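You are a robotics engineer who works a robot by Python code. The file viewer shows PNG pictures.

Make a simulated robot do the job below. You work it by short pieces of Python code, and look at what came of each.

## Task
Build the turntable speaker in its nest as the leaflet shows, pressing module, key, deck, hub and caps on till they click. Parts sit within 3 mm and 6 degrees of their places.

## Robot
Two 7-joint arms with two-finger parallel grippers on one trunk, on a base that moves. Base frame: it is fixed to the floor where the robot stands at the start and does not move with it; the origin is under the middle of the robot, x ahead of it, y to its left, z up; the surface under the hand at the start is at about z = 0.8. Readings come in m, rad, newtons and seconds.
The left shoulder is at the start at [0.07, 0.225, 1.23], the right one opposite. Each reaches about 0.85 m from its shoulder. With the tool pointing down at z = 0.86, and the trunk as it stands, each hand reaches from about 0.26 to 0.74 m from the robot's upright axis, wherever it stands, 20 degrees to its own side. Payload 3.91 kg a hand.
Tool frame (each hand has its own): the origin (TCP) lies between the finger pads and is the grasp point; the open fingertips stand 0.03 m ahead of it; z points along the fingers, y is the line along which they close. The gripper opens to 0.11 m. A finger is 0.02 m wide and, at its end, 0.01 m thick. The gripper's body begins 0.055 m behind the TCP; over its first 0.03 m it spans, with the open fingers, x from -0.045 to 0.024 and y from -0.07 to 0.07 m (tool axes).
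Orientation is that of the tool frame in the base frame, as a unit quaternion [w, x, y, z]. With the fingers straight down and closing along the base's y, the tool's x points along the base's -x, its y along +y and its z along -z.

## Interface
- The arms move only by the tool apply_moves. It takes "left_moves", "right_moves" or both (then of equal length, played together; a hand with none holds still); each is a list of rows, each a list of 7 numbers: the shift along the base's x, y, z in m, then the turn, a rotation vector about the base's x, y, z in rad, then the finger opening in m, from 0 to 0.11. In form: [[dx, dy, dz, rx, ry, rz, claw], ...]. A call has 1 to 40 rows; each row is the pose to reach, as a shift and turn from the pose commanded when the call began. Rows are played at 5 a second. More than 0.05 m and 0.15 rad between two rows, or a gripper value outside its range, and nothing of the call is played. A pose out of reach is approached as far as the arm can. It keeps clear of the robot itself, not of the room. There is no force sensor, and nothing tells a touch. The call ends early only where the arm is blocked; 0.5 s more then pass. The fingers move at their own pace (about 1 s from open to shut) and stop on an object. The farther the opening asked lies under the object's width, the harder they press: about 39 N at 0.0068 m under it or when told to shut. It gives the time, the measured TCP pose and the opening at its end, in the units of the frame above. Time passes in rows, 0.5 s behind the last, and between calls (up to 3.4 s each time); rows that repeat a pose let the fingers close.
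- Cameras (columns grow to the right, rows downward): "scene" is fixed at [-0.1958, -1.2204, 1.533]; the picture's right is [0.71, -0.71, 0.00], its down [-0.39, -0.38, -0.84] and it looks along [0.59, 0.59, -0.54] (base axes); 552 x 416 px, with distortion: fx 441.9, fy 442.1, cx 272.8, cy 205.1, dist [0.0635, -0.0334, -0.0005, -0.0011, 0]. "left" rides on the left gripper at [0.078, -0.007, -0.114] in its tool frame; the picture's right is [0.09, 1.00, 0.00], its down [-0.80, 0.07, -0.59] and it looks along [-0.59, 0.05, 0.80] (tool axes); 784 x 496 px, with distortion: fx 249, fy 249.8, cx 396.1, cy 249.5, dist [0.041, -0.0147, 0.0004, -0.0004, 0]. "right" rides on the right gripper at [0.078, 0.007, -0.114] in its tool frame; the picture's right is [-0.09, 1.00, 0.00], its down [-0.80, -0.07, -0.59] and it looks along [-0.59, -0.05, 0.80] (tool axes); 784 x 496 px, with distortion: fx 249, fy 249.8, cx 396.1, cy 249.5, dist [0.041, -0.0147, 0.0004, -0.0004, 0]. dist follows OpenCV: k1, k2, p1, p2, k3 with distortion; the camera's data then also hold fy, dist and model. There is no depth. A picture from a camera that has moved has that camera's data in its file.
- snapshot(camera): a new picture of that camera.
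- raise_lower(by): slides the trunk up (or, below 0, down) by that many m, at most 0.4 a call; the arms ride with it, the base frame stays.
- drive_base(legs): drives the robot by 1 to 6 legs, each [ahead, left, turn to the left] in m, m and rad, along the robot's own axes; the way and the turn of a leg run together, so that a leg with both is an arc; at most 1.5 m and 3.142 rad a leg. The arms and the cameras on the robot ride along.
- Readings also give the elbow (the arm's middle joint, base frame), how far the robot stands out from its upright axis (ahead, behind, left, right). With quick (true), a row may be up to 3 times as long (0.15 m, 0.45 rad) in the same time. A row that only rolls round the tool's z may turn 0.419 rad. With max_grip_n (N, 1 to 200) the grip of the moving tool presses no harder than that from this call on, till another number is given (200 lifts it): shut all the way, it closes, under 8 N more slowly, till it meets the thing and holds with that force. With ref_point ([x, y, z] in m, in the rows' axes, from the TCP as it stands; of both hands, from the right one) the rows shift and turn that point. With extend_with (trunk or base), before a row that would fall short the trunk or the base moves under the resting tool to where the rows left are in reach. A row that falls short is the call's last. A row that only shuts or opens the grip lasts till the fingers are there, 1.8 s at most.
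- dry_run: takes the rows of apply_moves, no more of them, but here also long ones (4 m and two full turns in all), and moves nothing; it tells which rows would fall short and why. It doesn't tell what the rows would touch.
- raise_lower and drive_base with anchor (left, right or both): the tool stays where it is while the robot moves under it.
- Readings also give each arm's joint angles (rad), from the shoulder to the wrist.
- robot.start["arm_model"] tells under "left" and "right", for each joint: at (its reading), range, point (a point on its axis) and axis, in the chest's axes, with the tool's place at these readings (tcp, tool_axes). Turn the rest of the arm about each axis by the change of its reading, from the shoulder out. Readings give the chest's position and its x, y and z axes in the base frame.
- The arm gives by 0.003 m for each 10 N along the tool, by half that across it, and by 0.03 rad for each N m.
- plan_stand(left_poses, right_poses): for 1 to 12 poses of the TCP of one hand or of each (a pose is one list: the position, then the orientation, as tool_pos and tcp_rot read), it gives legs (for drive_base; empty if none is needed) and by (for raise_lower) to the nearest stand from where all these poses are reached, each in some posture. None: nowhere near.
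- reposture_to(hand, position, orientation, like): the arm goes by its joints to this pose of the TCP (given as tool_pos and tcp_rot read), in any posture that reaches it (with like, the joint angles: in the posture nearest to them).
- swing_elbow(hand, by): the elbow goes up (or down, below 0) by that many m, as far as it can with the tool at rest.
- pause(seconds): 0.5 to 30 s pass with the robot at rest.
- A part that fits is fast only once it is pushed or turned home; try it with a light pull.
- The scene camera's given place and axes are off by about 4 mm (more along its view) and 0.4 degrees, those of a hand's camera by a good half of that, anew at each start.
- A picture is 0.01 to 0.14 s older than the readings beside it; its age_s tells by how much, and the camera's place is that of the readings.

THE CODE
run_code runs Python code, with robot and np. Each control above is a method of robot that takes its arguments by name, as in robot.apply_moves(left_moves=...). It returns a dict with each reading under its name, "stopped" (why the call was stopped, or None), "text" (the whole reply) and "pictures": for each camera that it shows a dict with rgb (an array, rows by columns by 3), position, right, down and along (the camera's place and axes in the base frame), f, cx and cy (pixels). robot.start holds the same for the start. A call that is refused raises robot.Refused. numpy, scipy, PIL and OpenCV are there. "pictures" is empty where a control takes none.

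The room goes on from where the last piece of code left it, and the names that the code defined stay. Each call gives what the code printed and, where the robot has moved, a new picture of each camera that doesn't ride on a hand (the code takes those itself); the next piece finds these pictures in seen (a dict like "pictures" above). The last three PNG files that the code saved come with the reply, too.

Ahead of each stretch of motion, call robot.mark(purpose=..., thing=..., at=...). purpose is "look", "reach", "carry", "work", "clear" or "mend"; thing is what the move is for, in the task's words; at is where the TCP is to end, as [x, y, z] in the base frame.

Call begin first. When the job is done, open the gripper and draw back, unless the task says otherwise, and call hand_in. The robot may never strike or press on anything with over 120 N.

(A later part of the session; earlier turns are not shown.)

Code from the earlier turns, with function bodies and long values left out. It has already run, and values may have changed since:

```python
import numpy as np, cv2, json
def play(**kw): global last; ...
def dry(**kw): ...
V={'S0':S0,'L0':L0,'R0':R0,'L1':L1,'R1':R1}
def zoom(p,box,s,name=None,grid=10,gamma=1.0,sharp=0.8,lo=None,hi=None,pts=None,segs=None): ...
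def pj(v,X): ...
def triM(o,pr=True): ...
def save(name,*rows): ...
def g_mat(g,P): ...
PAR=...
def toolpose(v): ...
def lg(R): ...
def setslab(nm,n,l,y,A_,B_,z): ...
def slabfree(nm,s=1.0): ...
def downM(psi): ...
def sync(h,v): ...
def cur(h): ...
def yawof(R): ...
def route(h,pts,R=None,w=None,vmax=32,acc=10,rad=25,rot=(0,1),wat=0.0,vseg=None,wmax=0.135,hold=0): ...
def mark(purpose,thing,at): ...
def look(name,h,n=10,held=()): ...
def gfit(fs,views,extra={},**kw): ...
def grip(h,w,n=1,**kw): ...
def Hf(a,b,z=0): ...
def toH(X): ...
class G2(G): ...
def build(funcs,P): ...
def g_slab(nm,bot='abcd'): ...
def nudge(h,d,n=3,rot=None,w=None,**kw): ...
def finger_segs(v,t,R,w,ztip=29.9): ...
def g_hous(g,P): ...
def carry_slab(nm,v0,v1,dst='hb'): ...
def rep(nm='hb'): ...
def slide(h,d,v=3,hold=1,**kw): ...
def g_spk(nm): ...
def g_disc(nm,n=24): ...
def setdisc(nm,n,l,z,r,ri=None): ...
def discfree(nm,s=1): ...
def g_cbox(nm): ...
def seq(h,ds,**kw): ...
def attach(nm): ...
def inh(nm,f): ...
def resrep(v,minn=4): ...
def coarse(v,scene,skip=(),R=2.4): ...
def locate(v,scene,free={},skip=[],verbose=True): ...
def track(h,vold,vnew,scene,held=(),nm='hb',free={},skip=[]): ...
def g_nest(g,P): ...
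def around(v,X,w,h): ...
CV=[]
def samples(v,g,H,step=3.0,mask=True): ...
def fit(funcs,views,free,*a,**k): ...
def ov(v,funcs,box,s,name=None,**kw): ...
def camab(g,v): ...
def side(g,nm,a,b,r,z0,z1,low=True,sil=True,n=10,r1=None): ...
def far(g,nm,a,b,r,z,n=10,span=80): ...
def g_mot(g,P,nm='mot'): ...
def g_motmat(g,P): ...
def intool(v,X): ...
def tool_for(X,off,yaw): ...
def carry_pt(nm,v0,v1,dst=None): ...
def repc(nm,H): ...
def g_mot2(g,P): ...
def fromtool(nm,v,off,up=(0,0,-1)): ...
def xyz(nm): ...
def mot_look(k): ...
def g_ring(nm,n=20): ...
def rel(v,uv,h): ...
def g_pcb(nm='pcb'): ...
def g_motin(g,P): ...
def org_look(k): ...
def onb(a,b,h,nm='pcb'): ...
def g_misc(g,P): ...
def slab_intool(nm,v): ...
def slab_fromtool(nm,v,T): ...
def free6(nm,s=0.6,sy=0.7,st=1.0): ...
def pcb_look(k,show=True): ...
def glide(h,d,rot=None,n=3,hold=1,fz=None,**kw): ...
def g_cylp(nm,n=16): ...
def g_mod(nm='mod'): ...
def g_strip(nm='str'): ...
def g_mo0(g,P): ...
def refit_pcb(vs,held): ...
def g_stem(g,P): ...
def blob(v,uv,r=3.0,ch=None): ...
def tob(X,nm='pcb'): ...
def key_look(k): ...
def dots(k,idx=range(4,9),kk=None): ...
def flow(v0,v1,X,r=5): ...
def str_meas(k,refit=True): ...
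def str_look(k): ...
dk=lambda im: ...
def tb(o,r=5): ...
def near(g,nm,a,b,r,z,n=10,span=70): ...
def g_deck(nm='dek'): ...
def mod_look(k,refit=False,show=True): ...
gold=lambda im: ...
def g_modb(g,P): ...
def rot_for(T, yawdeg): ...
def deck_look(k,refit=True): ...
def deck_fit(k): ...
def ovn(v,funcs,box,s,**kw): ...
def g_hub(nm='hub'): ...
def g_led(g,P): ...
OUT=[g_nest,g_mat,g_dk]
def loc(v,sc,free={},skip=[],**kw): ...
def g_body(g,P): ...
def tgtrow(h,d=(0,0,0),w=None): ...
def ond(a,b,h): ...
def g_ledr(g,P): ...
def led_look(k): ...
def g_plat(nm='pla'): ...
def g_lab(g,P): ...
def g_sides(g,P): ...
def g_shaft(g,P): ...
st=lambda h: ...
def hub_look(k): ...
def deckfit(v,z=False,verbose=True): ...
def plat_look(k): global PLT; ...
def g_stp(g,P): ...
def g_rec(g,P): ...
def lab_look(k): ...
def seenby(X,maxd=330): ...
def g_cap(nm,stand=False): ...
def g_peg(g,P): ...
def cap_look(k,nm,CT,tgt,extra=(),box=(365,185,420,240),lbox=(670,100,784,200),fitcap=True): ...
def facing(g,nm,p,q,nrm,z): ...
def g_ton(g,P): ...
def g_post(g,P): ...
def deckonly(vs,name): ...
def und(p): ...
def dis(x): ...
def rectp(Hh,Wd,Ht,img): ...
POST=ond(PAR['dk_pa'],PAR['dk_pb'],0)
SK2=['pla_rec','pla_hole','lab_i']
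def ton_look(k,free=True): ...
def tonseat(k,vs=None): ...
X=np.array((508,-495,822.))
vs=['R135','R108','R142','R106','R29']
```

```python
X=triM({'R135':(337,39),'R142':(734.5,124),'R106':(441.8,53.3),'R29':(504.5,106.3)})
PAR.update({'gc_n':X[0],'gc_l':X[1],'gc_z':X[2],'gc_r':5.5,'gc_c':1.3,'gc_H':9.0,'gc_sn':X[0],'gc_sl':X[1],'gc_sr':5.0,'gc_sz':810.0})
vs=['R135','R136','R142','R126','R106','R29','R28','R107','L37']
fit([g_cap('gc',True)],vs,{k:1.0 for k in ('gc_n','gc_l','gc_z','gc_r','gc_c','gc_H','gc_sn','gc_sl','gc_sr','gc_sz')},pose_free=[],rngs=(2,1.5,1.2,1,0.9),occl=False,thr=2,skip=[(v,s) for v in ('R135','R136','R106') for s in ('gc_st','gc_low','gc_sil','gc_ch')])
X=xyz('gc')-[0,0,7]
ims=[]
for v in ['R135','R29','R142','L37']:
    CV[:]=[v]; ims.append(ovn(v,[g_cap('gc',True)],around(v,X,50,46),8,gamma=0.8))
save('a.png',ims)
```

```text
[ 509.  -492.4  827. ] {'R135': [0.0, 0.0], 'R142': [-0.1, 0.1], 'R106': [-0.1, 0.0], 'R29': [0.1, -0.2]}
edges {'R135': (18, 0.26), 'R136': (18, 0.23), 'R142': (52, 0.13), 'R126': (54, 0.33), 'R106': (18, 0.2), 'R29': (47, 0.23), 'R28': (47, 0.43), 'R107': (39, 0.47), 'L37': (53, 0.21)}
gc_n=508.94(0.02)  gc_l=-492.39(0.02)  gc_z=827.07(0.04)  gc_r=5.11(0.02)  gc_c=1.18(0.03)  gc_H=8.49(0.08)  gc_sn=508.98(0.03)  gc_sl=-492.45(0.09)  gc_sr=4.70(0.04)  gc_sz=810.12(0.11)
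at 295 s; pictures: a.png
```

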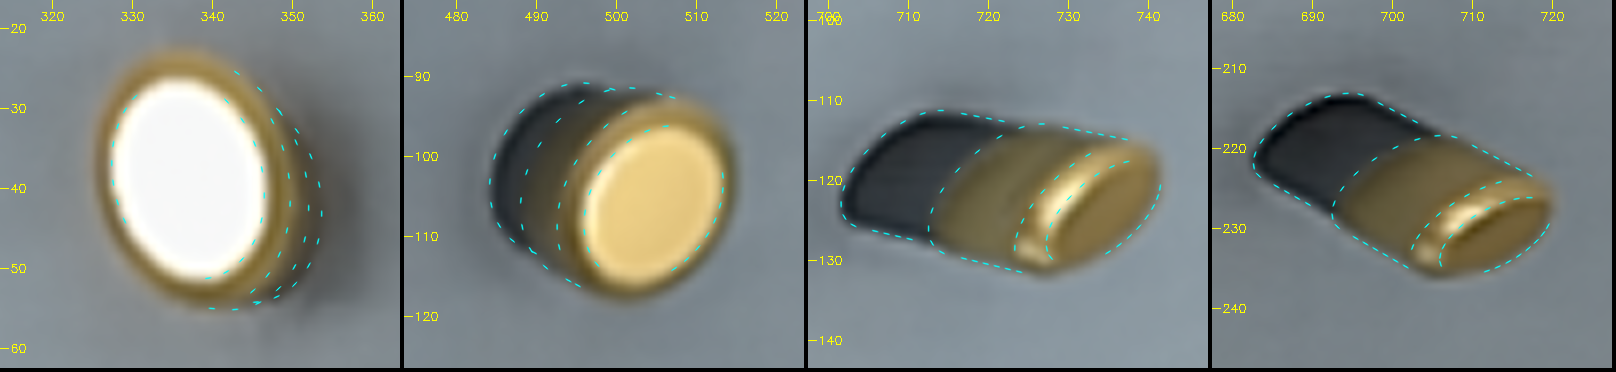

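```python
GCT=np.array([0,0.0,26.0]); Rt=cur('right')[1]
T=tool_for(xyz('gc'),GCT,Rt); print(T)
mark('reach','gold cap',T)
p0=cur('right')[0]
rows=route('right',[(p0[0],p0[1],909),(462,-360,903),(T[0],T[1],880),T+[0.3,0,0.0]],None,rad=[8,25,14],vseg=[10,34,36,10],w=24,wat=0.3,hold=1)
dry(right=rows)
play(right=rows)
look('R150','right'); loc('R150',OUT)
CV[:]=['R150']; GC0={k:PAR[k] for k in PAR if k.startswith('gc_')}
print('by map',intool('R150',xyz('gc')))
fit([g_cap('gc')],['R150'],{'gc_n':1,'gc_l':1,'gc_z':0.3},pose_free=[],rngs=(2,1.5,1.2,1),occl=False,thr=2)
print(intool('R150',xyz('gc')))
save('a.png',[ovn('R150',[g_cap('gc')],(360,185,425,245),10,gamma=0.8)])
look('L150','left'); loc('L150',OUT+[g_plat(),g_lab],skip=SK2+['dek_post'])
CV[:]=['L150']
save('b.png',[ovn('L150',[g_ton,g_post],(655,180,765,250),12,gamma=0.9)])
```

```text
[ 508.94486295 -492.39385634  853.06552152]
every row is in reach
right t=297.8 M pos [ 0.5084 -0.4913  0.8542] err mm [-0.8  1.1  1.1] rot err mrad [ 2.9 -2.7 -2.7] w 0.0243 q [1.887, 0.667, -2.192, 1.658, -1.124, 0.206, -1.991] stopped: None
edges {'R150': (56, 0.16)}
  R150 tool [ 508.46 -491.97  854.3 ] vs reading [-0.23 -0.42  0.16] [-0.7  0.7 -0.3] sd [0.34 0.24 0.07]
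by map [-0.35  0.51 27.23]
edges {'R150': (35, 0.51)}
gc_n=508.82(0.10)  gc_l=-492.53(0.16)  gc_z=827.03(0.29)
[-0.51  0.4  27.27]
edges {'L150': (349, 0.2)}
  L150 tool [431.46 -89.26 892.76] vs reading [ 1.09 -1.04  1.13] [-0.2 -0.4 -0.5] sd [0.17 0.12 0.1 ]
at 298 s; pictures: scene, a.png, b.png
```

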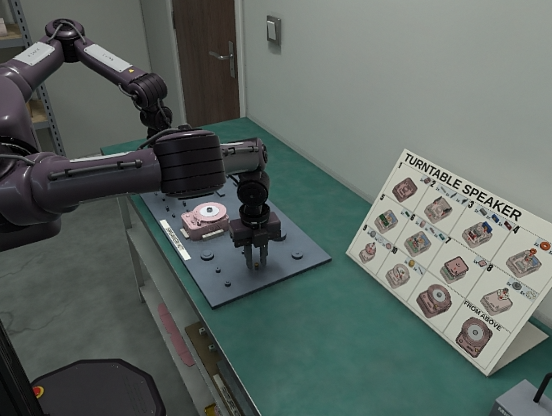

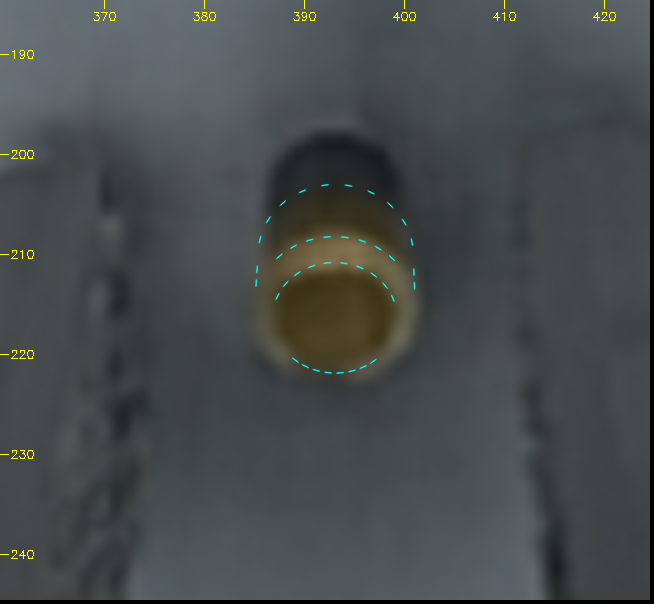

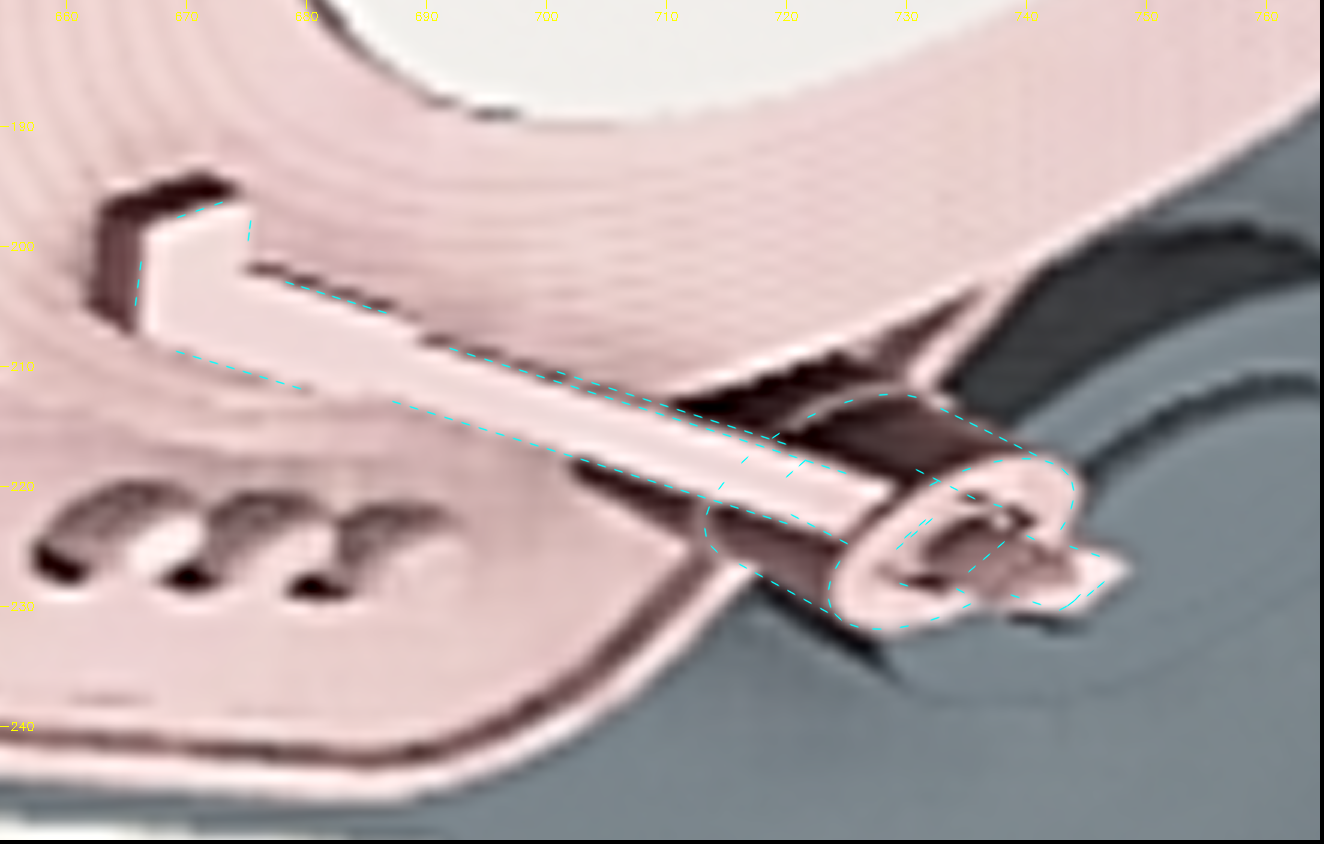

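```python
nudge('right',(0.2,-0.2,-1.1),n=2)
grip('right',0,max_grip_n=35)
look('R151','right'); loc('R151',OUT)
CV[:]=['R151']; fit([g_cap('gc')],['R151'],{'gc_n':1,'gc_l':1,'gc_z':0.2},pose_free=[],rngs=(1.5,1.2,1),occl=False,thr=2)
GCT=intool('R151',xyz('gc')); print(GCT)
save('a.png',[ovn('R151',[g_cap('gc')],(372,192,412,232),16,gamma=0.7),zoom(V['R151'],(372,192,412,232),16,gamma=0.7)])
```

```text
right t=298.4 M pos [ 0.5078 -0.4919  0.8533] err mm [-1.6  0.7  1.3] rot err mrad [ 2.9 -2.7 -2.7] w 0.0243 q [1.883, 0.667, -2.192, 1.658, -1.122, 0.204, -1.991] stopped: None
right t=299.7 M pos [ 0.5079 -0.4917  0.8535] err mm [-1.5  0.9  1.5] rot err mrad [ 4.3 -1.2 -2.7] w 0.0091 q [1.881, 0.665, -2.192, 1.656, -1.122, 0.206, -1.993] stopped: None
edges {'R151': (58, 0.18)}
  R151 tool [ 508.37 -491.62  852.95] vs reading [-0.3  -0.55 -0.65] [-1.2  0.8 -0.9] sd [0.34 0.24 0.07]
edges {'R151': (19, 0.39)}
gc_n=508.08(0.22)  gc_l=-492.28(0.14)  gc_z=827.02(0.20)
[-0.75 -0.16 25.93]
at 300 s; pictures: scene, a.png
```

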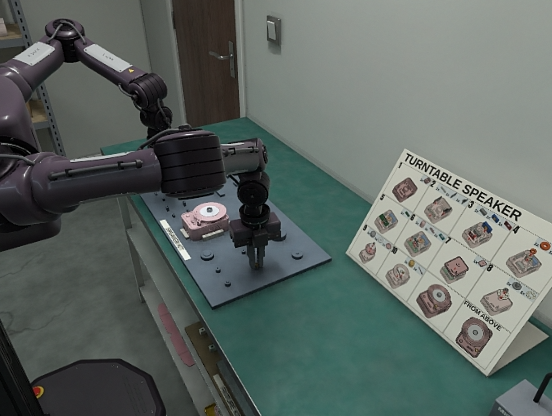

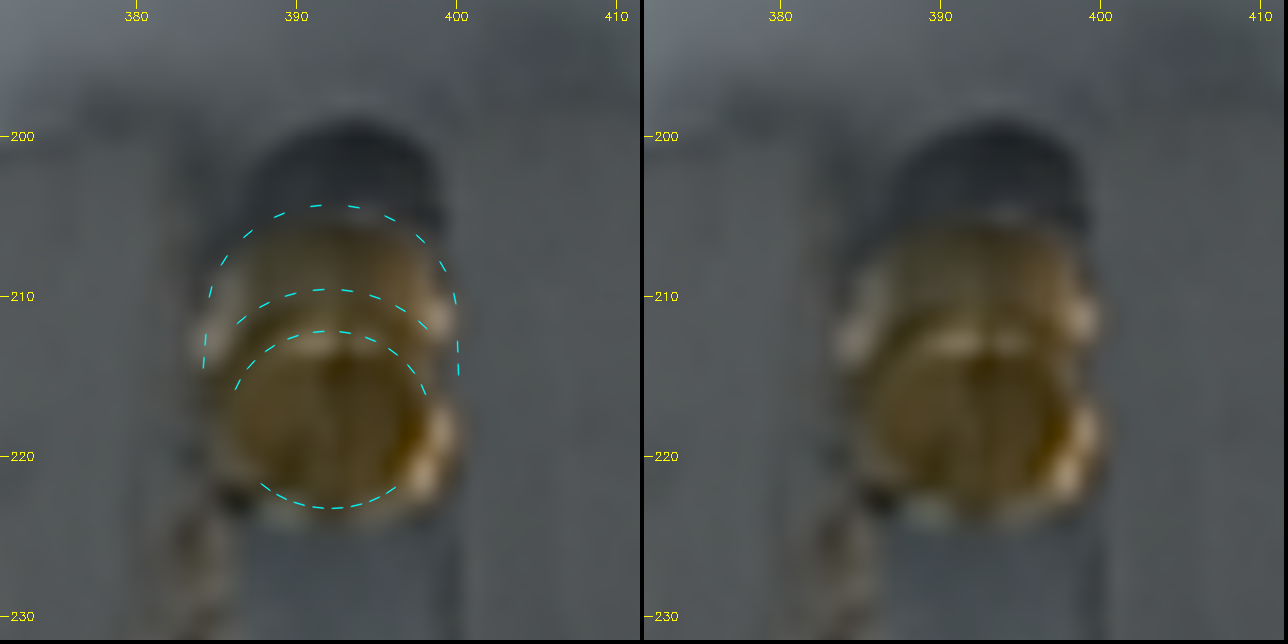

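```python
GCT=np.array([-1.15,-0.15,25.9]); Rt=cur('right')[1]
T=tool_for(POST+[0,0,19.3+2.7+8.5],GCT,Rt); print(T)
p0=cur('right')[0]
rows=route('right',[p0+[0,0,24],(p0[0]-15,p0[1]+42,912),(T[0]+4,T[1]-11,914),T],None,rad=[10,20,7],vseg=[8,18,34,7],hold=1)
mark('carry','gold cap',T-[0,0,8])
play(right=rows)
def gc_look(k,fitc=True):
    R_,L_='R%d'%k,'L%d'%k
    look(R_,'right',held=[(-7,5,-5.6,5.6,25,35)]); look(L_,'left')
    loc(R_,OUT+[g_plat(),g_lab],skip=SK2+['dek_post']); V[R_]['held']=(); loc(L_,OUT+[g_plat(),g_lab],skip=SK2+['dek_post'])
    fromtool('gc',R_,GCT); CV[:]=[R_,L_]
    print('nominal',np.round(tob(xyz('gc'),'dek'),2))
    if fitc: fit([g_cap('gc')],[R_,L_],{'gc_n':0.5,'gc_l':0.7,'gc_z':0.5},pose_free=[],rngs=(1.5,1.2,1),occl=False,thr=2,skip=['gc_sil','gc_ch'])
    print('in tool',intool(R_,xyz('gc')),'on deck',np.round(tob(xyz('gc'),'dek'),2),'post',round(PAR['dk_pa'],2),round(PAR['dk_pb'],2),'cmd',np.round(cur('right')[0],2))
    CV[:]=[R_]
    save('a.png',[ov(R_,OUT+[g_plat(),g_lab,g_ton],(330,70,520,260),4,gamma=0.9),ovn(R_,[g_cap('gc'),g_post],(372,190,412,236),16,gamma=0.7)])
    CV[:]=[L_]
    save('b.png',[ovn(L_,[g_cap('gc'),g_post],(705,200,784,260),14,gamma=0.8)])
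gc_look(152)
```

```text
[ 441.98347581 -301.3278283   906.41124938]
right t=303.4 M pos [ 0.4421 -0.3     0.9068] err mm [0.1 1.3 0.4] rot err mrad [ 1.4  1.5 -2.7] w 0.0091 q [1.895, 0.284, -1.943, 1.768, -1.236, 0.25, -1.487] stopped: None
edges {'R152': (322, 0.21)}
  R152 tool [ 441.69 -300.11  906.45] vs reading [ 0.1  -0.51 -0.09] [-0.4  0.4 -0.8] sd [0.11 0.16 0.09]
edges {'L152': (339, 0.2)}
  L152 tool [431.44 -88.51 892.59] vs reading [ 0.38 -0.39  1.11] [-0.7 -0.1 -0.2] sd [0.18 0.13 0.1 ]
nominal [-28.94 -29.08  30.54]
edges {'R152': (16, 0.14), 'L152': (11, 0.29)}
gc_n=441.32(0.18)  gc_l=-301.25(0.13)  gc_z=880.43(0.12)
in tool [-1.19 -0.12 26.03] on deck [-28.92 -29.12  30.41] post -28.6 -30.31 cmd [ 441.98 -301.33  906.41]
at 303 s; pictures: scene, a.png, b.png
```

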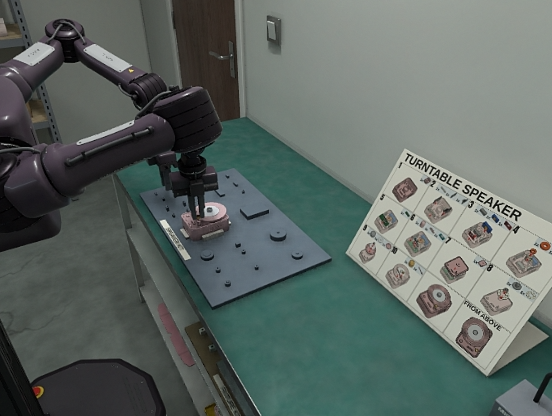

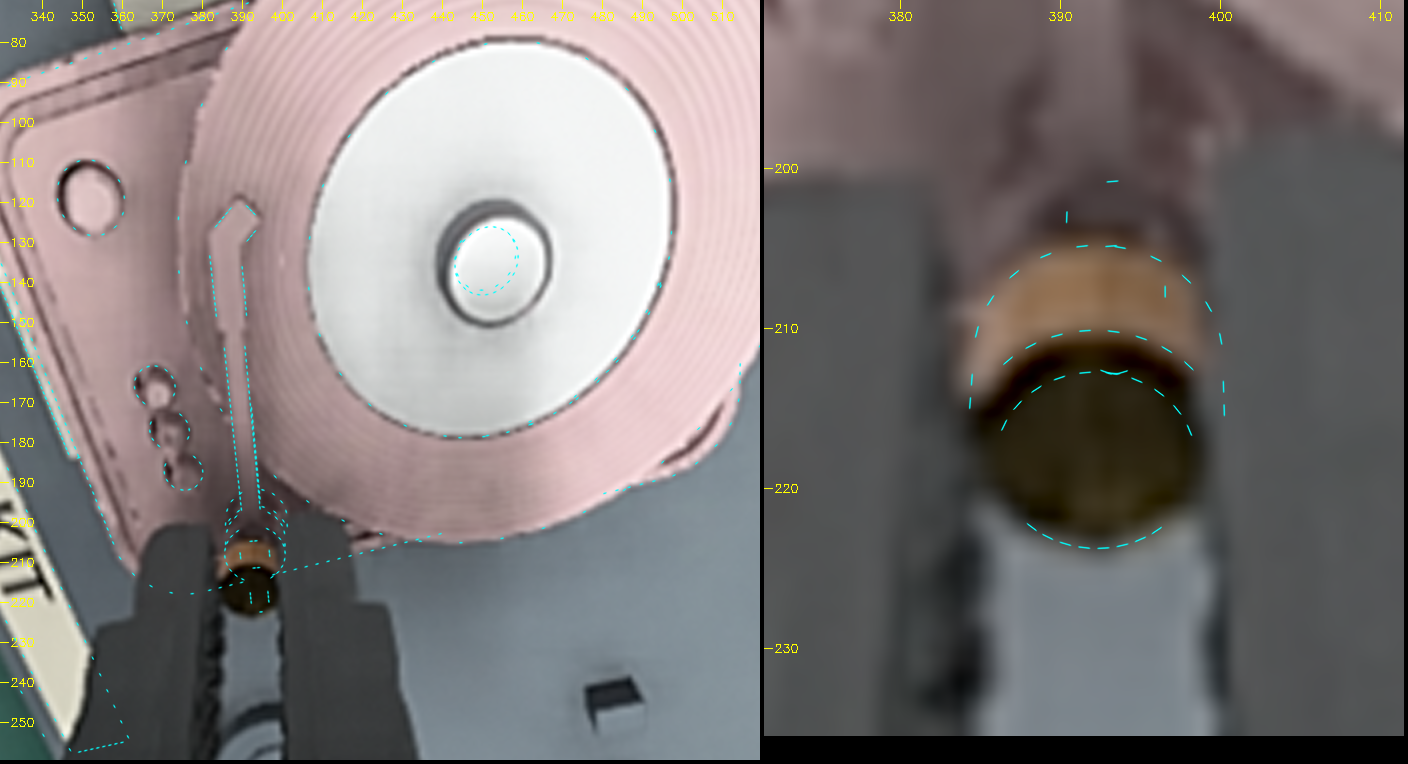

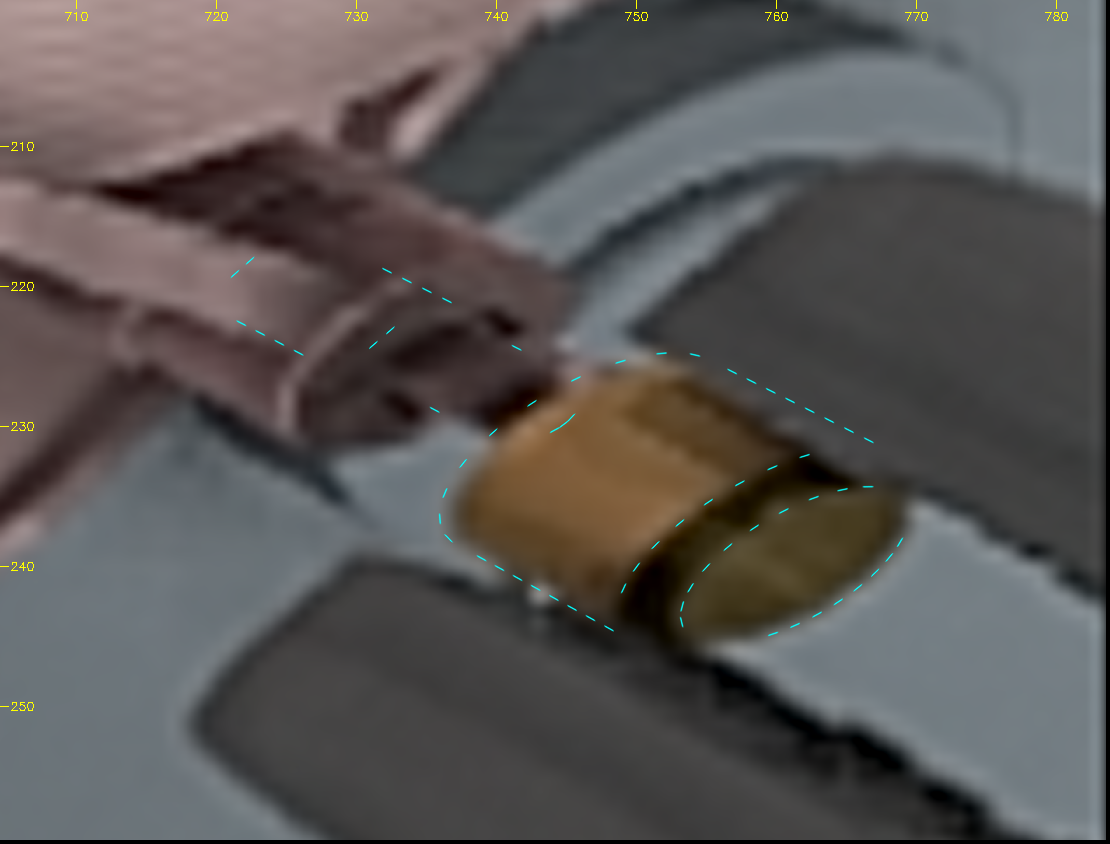

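```python
GCT=np.array([-1.2,-0.13,26.0])
glide('right',(0.3,-0.7,-2.5),n=3,hold=1)
gc_look(153)
```

```text
right t=304.4 M pos [ 0.4402 -0.3024  0.9041] err mm [-2.1 -0.4  0.2] rot err mrad [ 1.4  1.5 -2.7] w 0.0091 q [1.89, 0.288, -1.946, 1.77, -1.232, 0.243, -1.487] stopped: None
edges {'R153': (320, 0.27)}
  R153 tool [ 441.07 -301.3   903.31] vs reading [ 0.1  -0.11 -0.66] [-0.  -0.  -1.6] sd [0.1  0.15 0.08]
edges {'L153': (340, 0.2)}
  L153 tool [431.45 -88.53 892.59] vs reading [ 0.38 -0.42  1.11] [-0.7 -0.1 -0.2] sd [0.18 0.13 0.1 ]
nominal [-29.55 -30.32  27.3 ]
edges {'R153': (15, 0.31), 'L153': (12, 0.39)}
gc_n=440.92(0.13)  gc_l=-302.53(0.14)  gc_z=877.30(0.13)
in tool [-1.24  0.12 26.01] on deck [-29.31 -30.4   27.28] post -28.6 -30.31 cmd [ 442.28 -302.03  903.91]
at 304 s; pictures: scene, a.png, b.png
```

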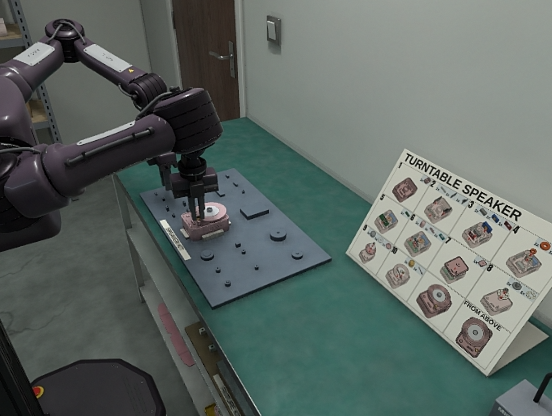

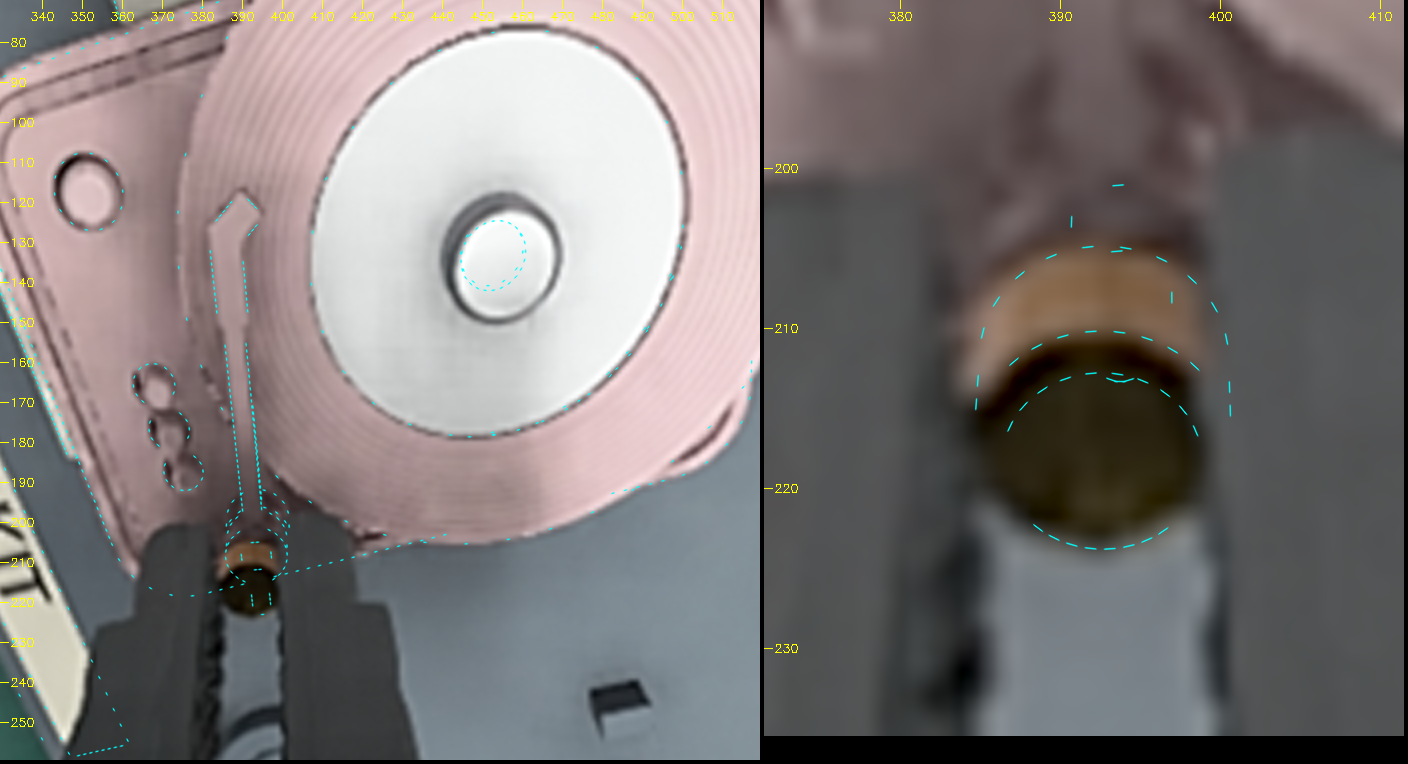

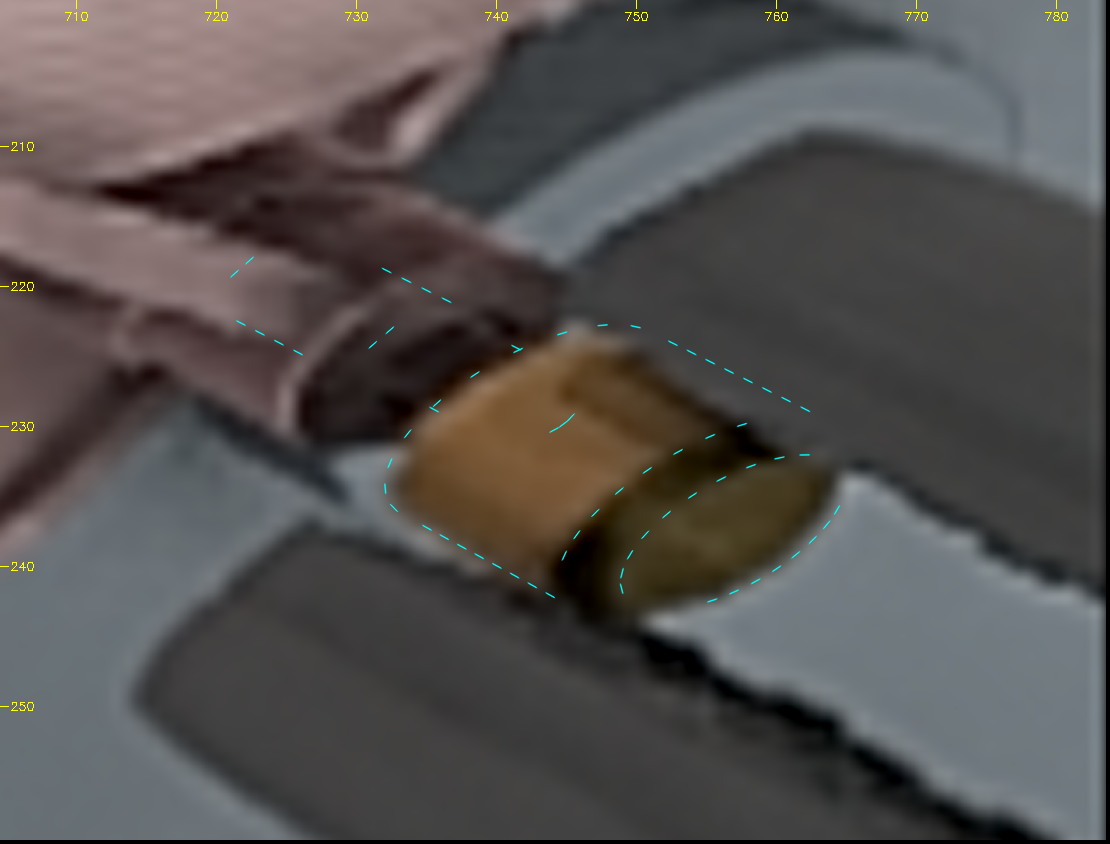

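```python
seq('right',[(0.55,0,-0.3),(0.6,0,-1.4),(0.6,0,-2.6),(0.6,0,-2.6)])
gc_look(154)
```

```text
right t=305.5 M pos [ 0.4407 -0.3013  0.9011] err mm [-2.2  0.7 -0.2] rot err mrad [ 1.4  1.5 -2.7] w 0.0091 q [1.885, 0.284, -1.95, 1.765, -1.229, 0.237, -1.491] stopped: None
edges {'R154': (314, 0.25)}
  R154 tool [ 441.94 -301.23  900.21] vs reading [ 1.   -0.6  -0.66] [-0.   0.4 -0.2] sd [0.1  0.15 0.08]
edges {'L154': (336, 0.2)}
  L154 tool [431.45 -88.49 892.57] vs reading [ 0.38 -0.37  1.09] [-0.8 -0.2 -0.2] sd [0.18 0.13 0.1 ]
nominal [-28.67 -30.23  24.2 ]
edges {'R154': (14, 0.36), 'L154': (13, 0.51)}
gc_n=441.75(0.13)  gc_l=-302.54(0.15)  gc_z=874.07(0.13)
in tool [-1.34  0.09 26.14] on deck [-28.49 -30.41  24.06] post -28.6 -30.31 cmd [ 442.88 -302.03  901.31]
at 306 s; pictures: scene, a.png, b.png
```

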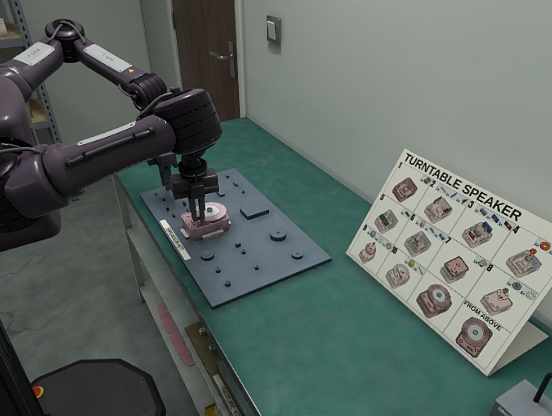

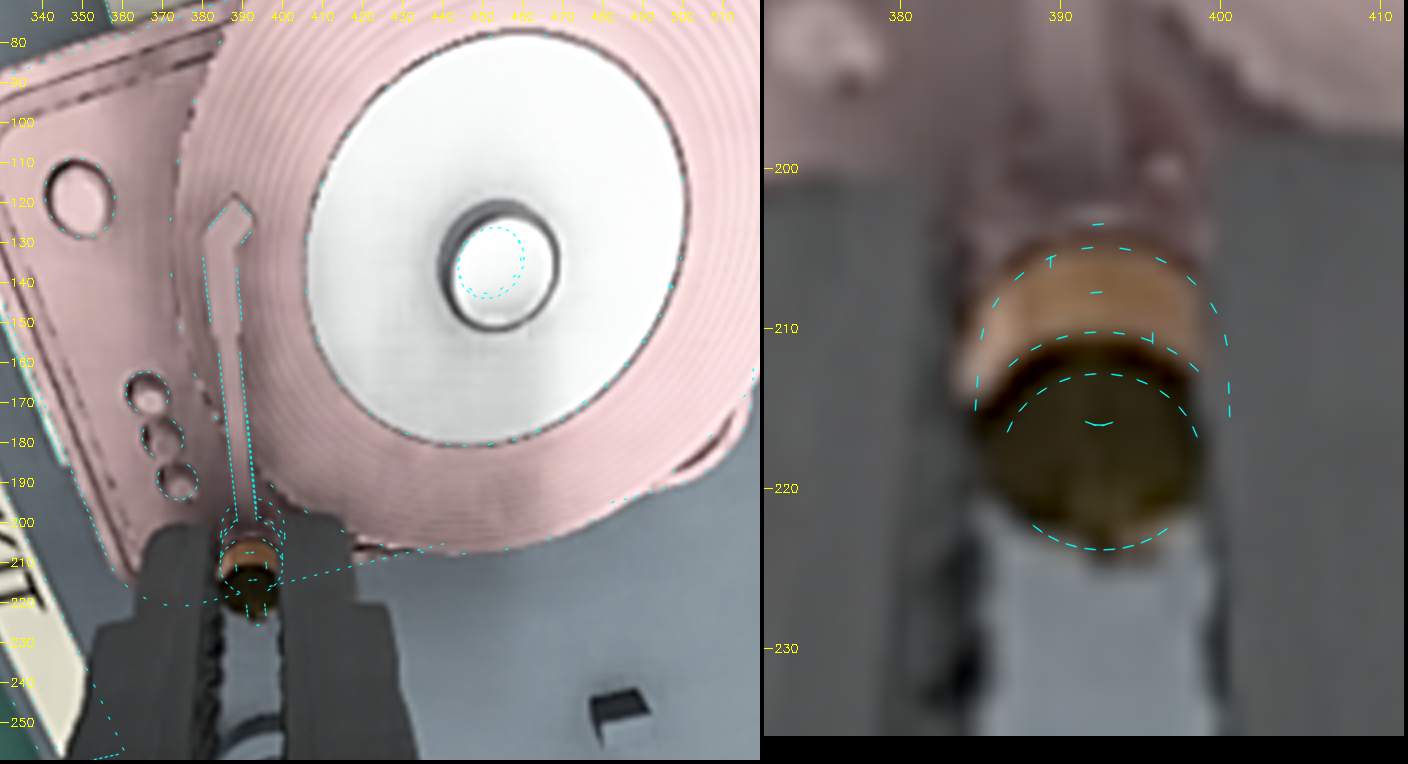

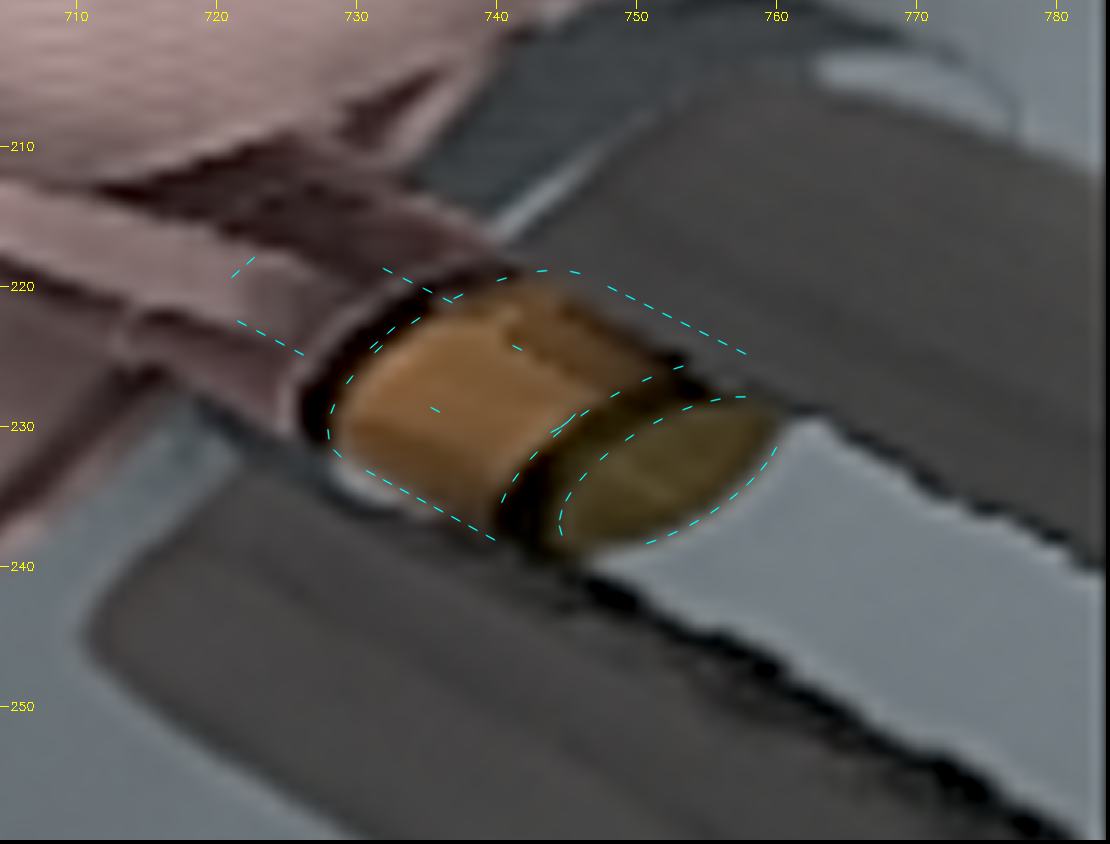

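```python
mark('work','gold cap',(441.9,-301.3,898.4))
seq('right',[(-0.1,0,-1.4),(-0.2,0,-3.0),(-0.2,0,-4.8),(-0.2,0,-6.6),(-0.2,0,-6.6)])
gc_look(155)
```

```text
right t=306.6 M pos [ 0.4419 -0.3018  0.8997] err mm [-0.8  0.2  5. ] rot err mrad [ 1.4  1.5 -2.7] w 0.0091 q [1.88, 0.283, -1.953, 1.758, -1.225, 0.237, -1.494] stopped: None
edges {'R155': (314, 0.24)}
  R155 tool [ 441.97 -301.24  898.5 ] vs reading [-0.29  0.46 -0.29] [-0.1  0.  -1. ] sd [0.1  0.15 0.08]
edges {'L155': (340, 0.22)}
  L155 tool [430.86 -88.56 892.82] vs reading [ 0.25 -0.42  0.16] [-1.6 -0.5  0.1] sd [0.18 0.13 0.1 ]
nominal [-28.67 -30.26  22.49]
edges {'R155': (17, 0.31), 'L155': (14, 0.21)}
gc_n=441.43(0.16)  gc_l=-302.46(0.14)  gc_z=872.30(0.12)
in tool [-1.29 -0.26 26.2 ] on deck [-28.81 -30.33  22.29] post -28.6 -30.31 cmd [ 442.68 -302.03  894.71]
at 307 s; pictures: scene, a.png, b.png
```

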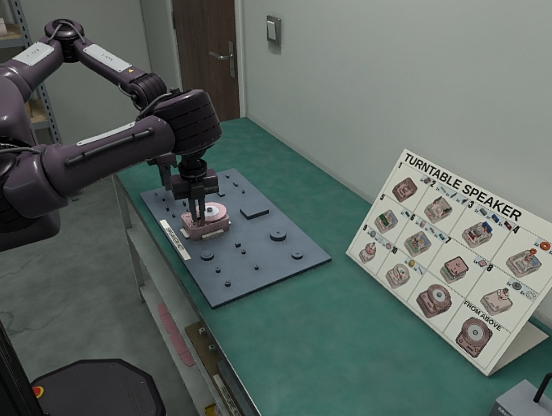

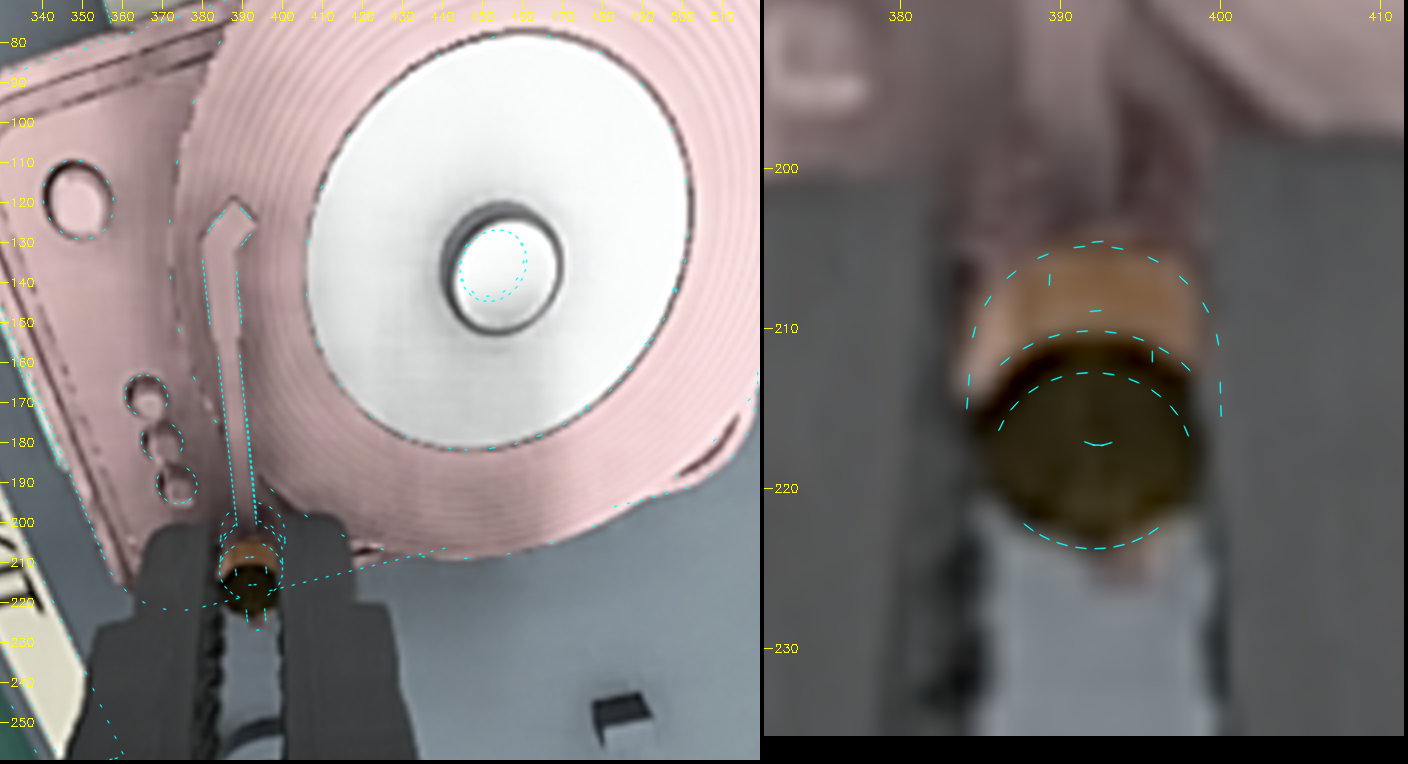

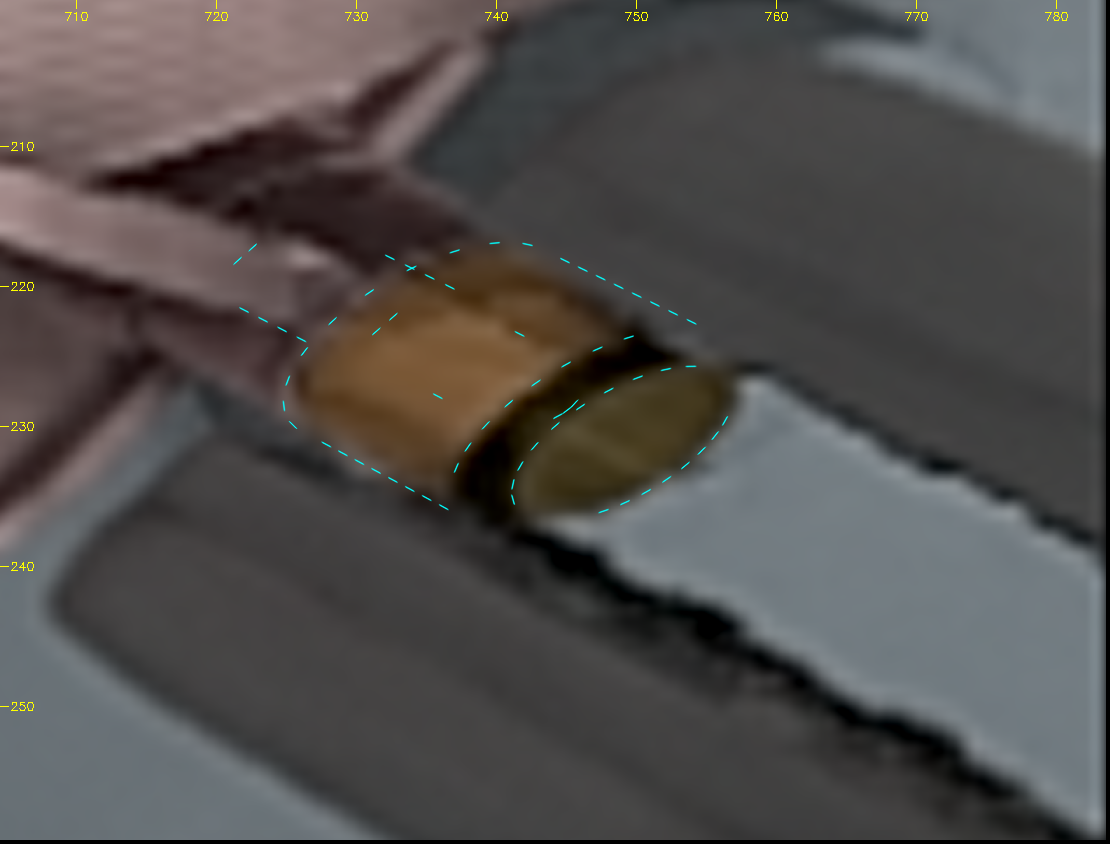

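```python
seq('right',[(0,0,2.6),(0,0,5.0),(0,0,6.3),(0,0,7.2),(0,0,7.2)])
look('R156','right',held=[(-7,5,-5.6,5.6,25,35)]); look('L156','left')
loc('R156',[g_nest,g_mat]); loc('L156',[g_nest,g_mat]); V['R156']['held']=()
print(toolpose('R156')[0]-toolpose('R155')[0])
save('a.png',[zoom(V[v],(655,185,775,255),6,gamma=0.8) for v in ('L155','L156')])
save('b.png',[zoom(V[v],(330,90,480,240),5,gamma=0.8) for v in ('R155','R156')])
for nm,X in (('power key',ond(-38.8,25.9,0)),('key strip',ond(-38.7,-10.7,0)),('deck corner',ond(-52,-36,0)),('ring',ond(-28.6,-26,10))):
    print(nm,flow('L155','L156',X,6),'per mm up',np.round(pj('L156',X+[0,0,1])-pj('L156',X),2))
```

```text
right t=307.7 M pos [ 0.4412 -0.3029  0.9002] err mm [-1.5 -0.9 -1.7] rot err mrad [1.4 1.5 0.1] w 0.0091 q [1.885, 0.286, -1.948, 1.766, -1.23, 0.237, -1.491] stopped: None
edges {'R156': (192, 0.15)}
  R156 tool [ 442.12 -301.44  900.4 ] vs reading [ 0.87  0.24 -0.03] [ 0.4  0.5 -0.4] sd [0.19 0.2  0.14]
edges {'L156': (237, 0.18)}
  L156 tool [431.52 -88.31 892.67] vs reading [ 0.85  0.52 -0.06] [-0.1 -0.5 -0.2] sd [0.23 0.19 0.12]
[ 0.15688899 -0.1937957   1.90358737]
power key [0.99 1.5  1.5 ] per mm up [1.08 0.74]
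key strip [0.9 2.6 1.6] per mm up [1.29 0.75]
deck corner [0.96 3.8  1.9 ] per mm up [1.3 0.8]
ring [ 0.89 -2.3   0.  ] per mm up [1.57 0.8 ]
at 308 s; pictures: scene, a.png, b.png
```

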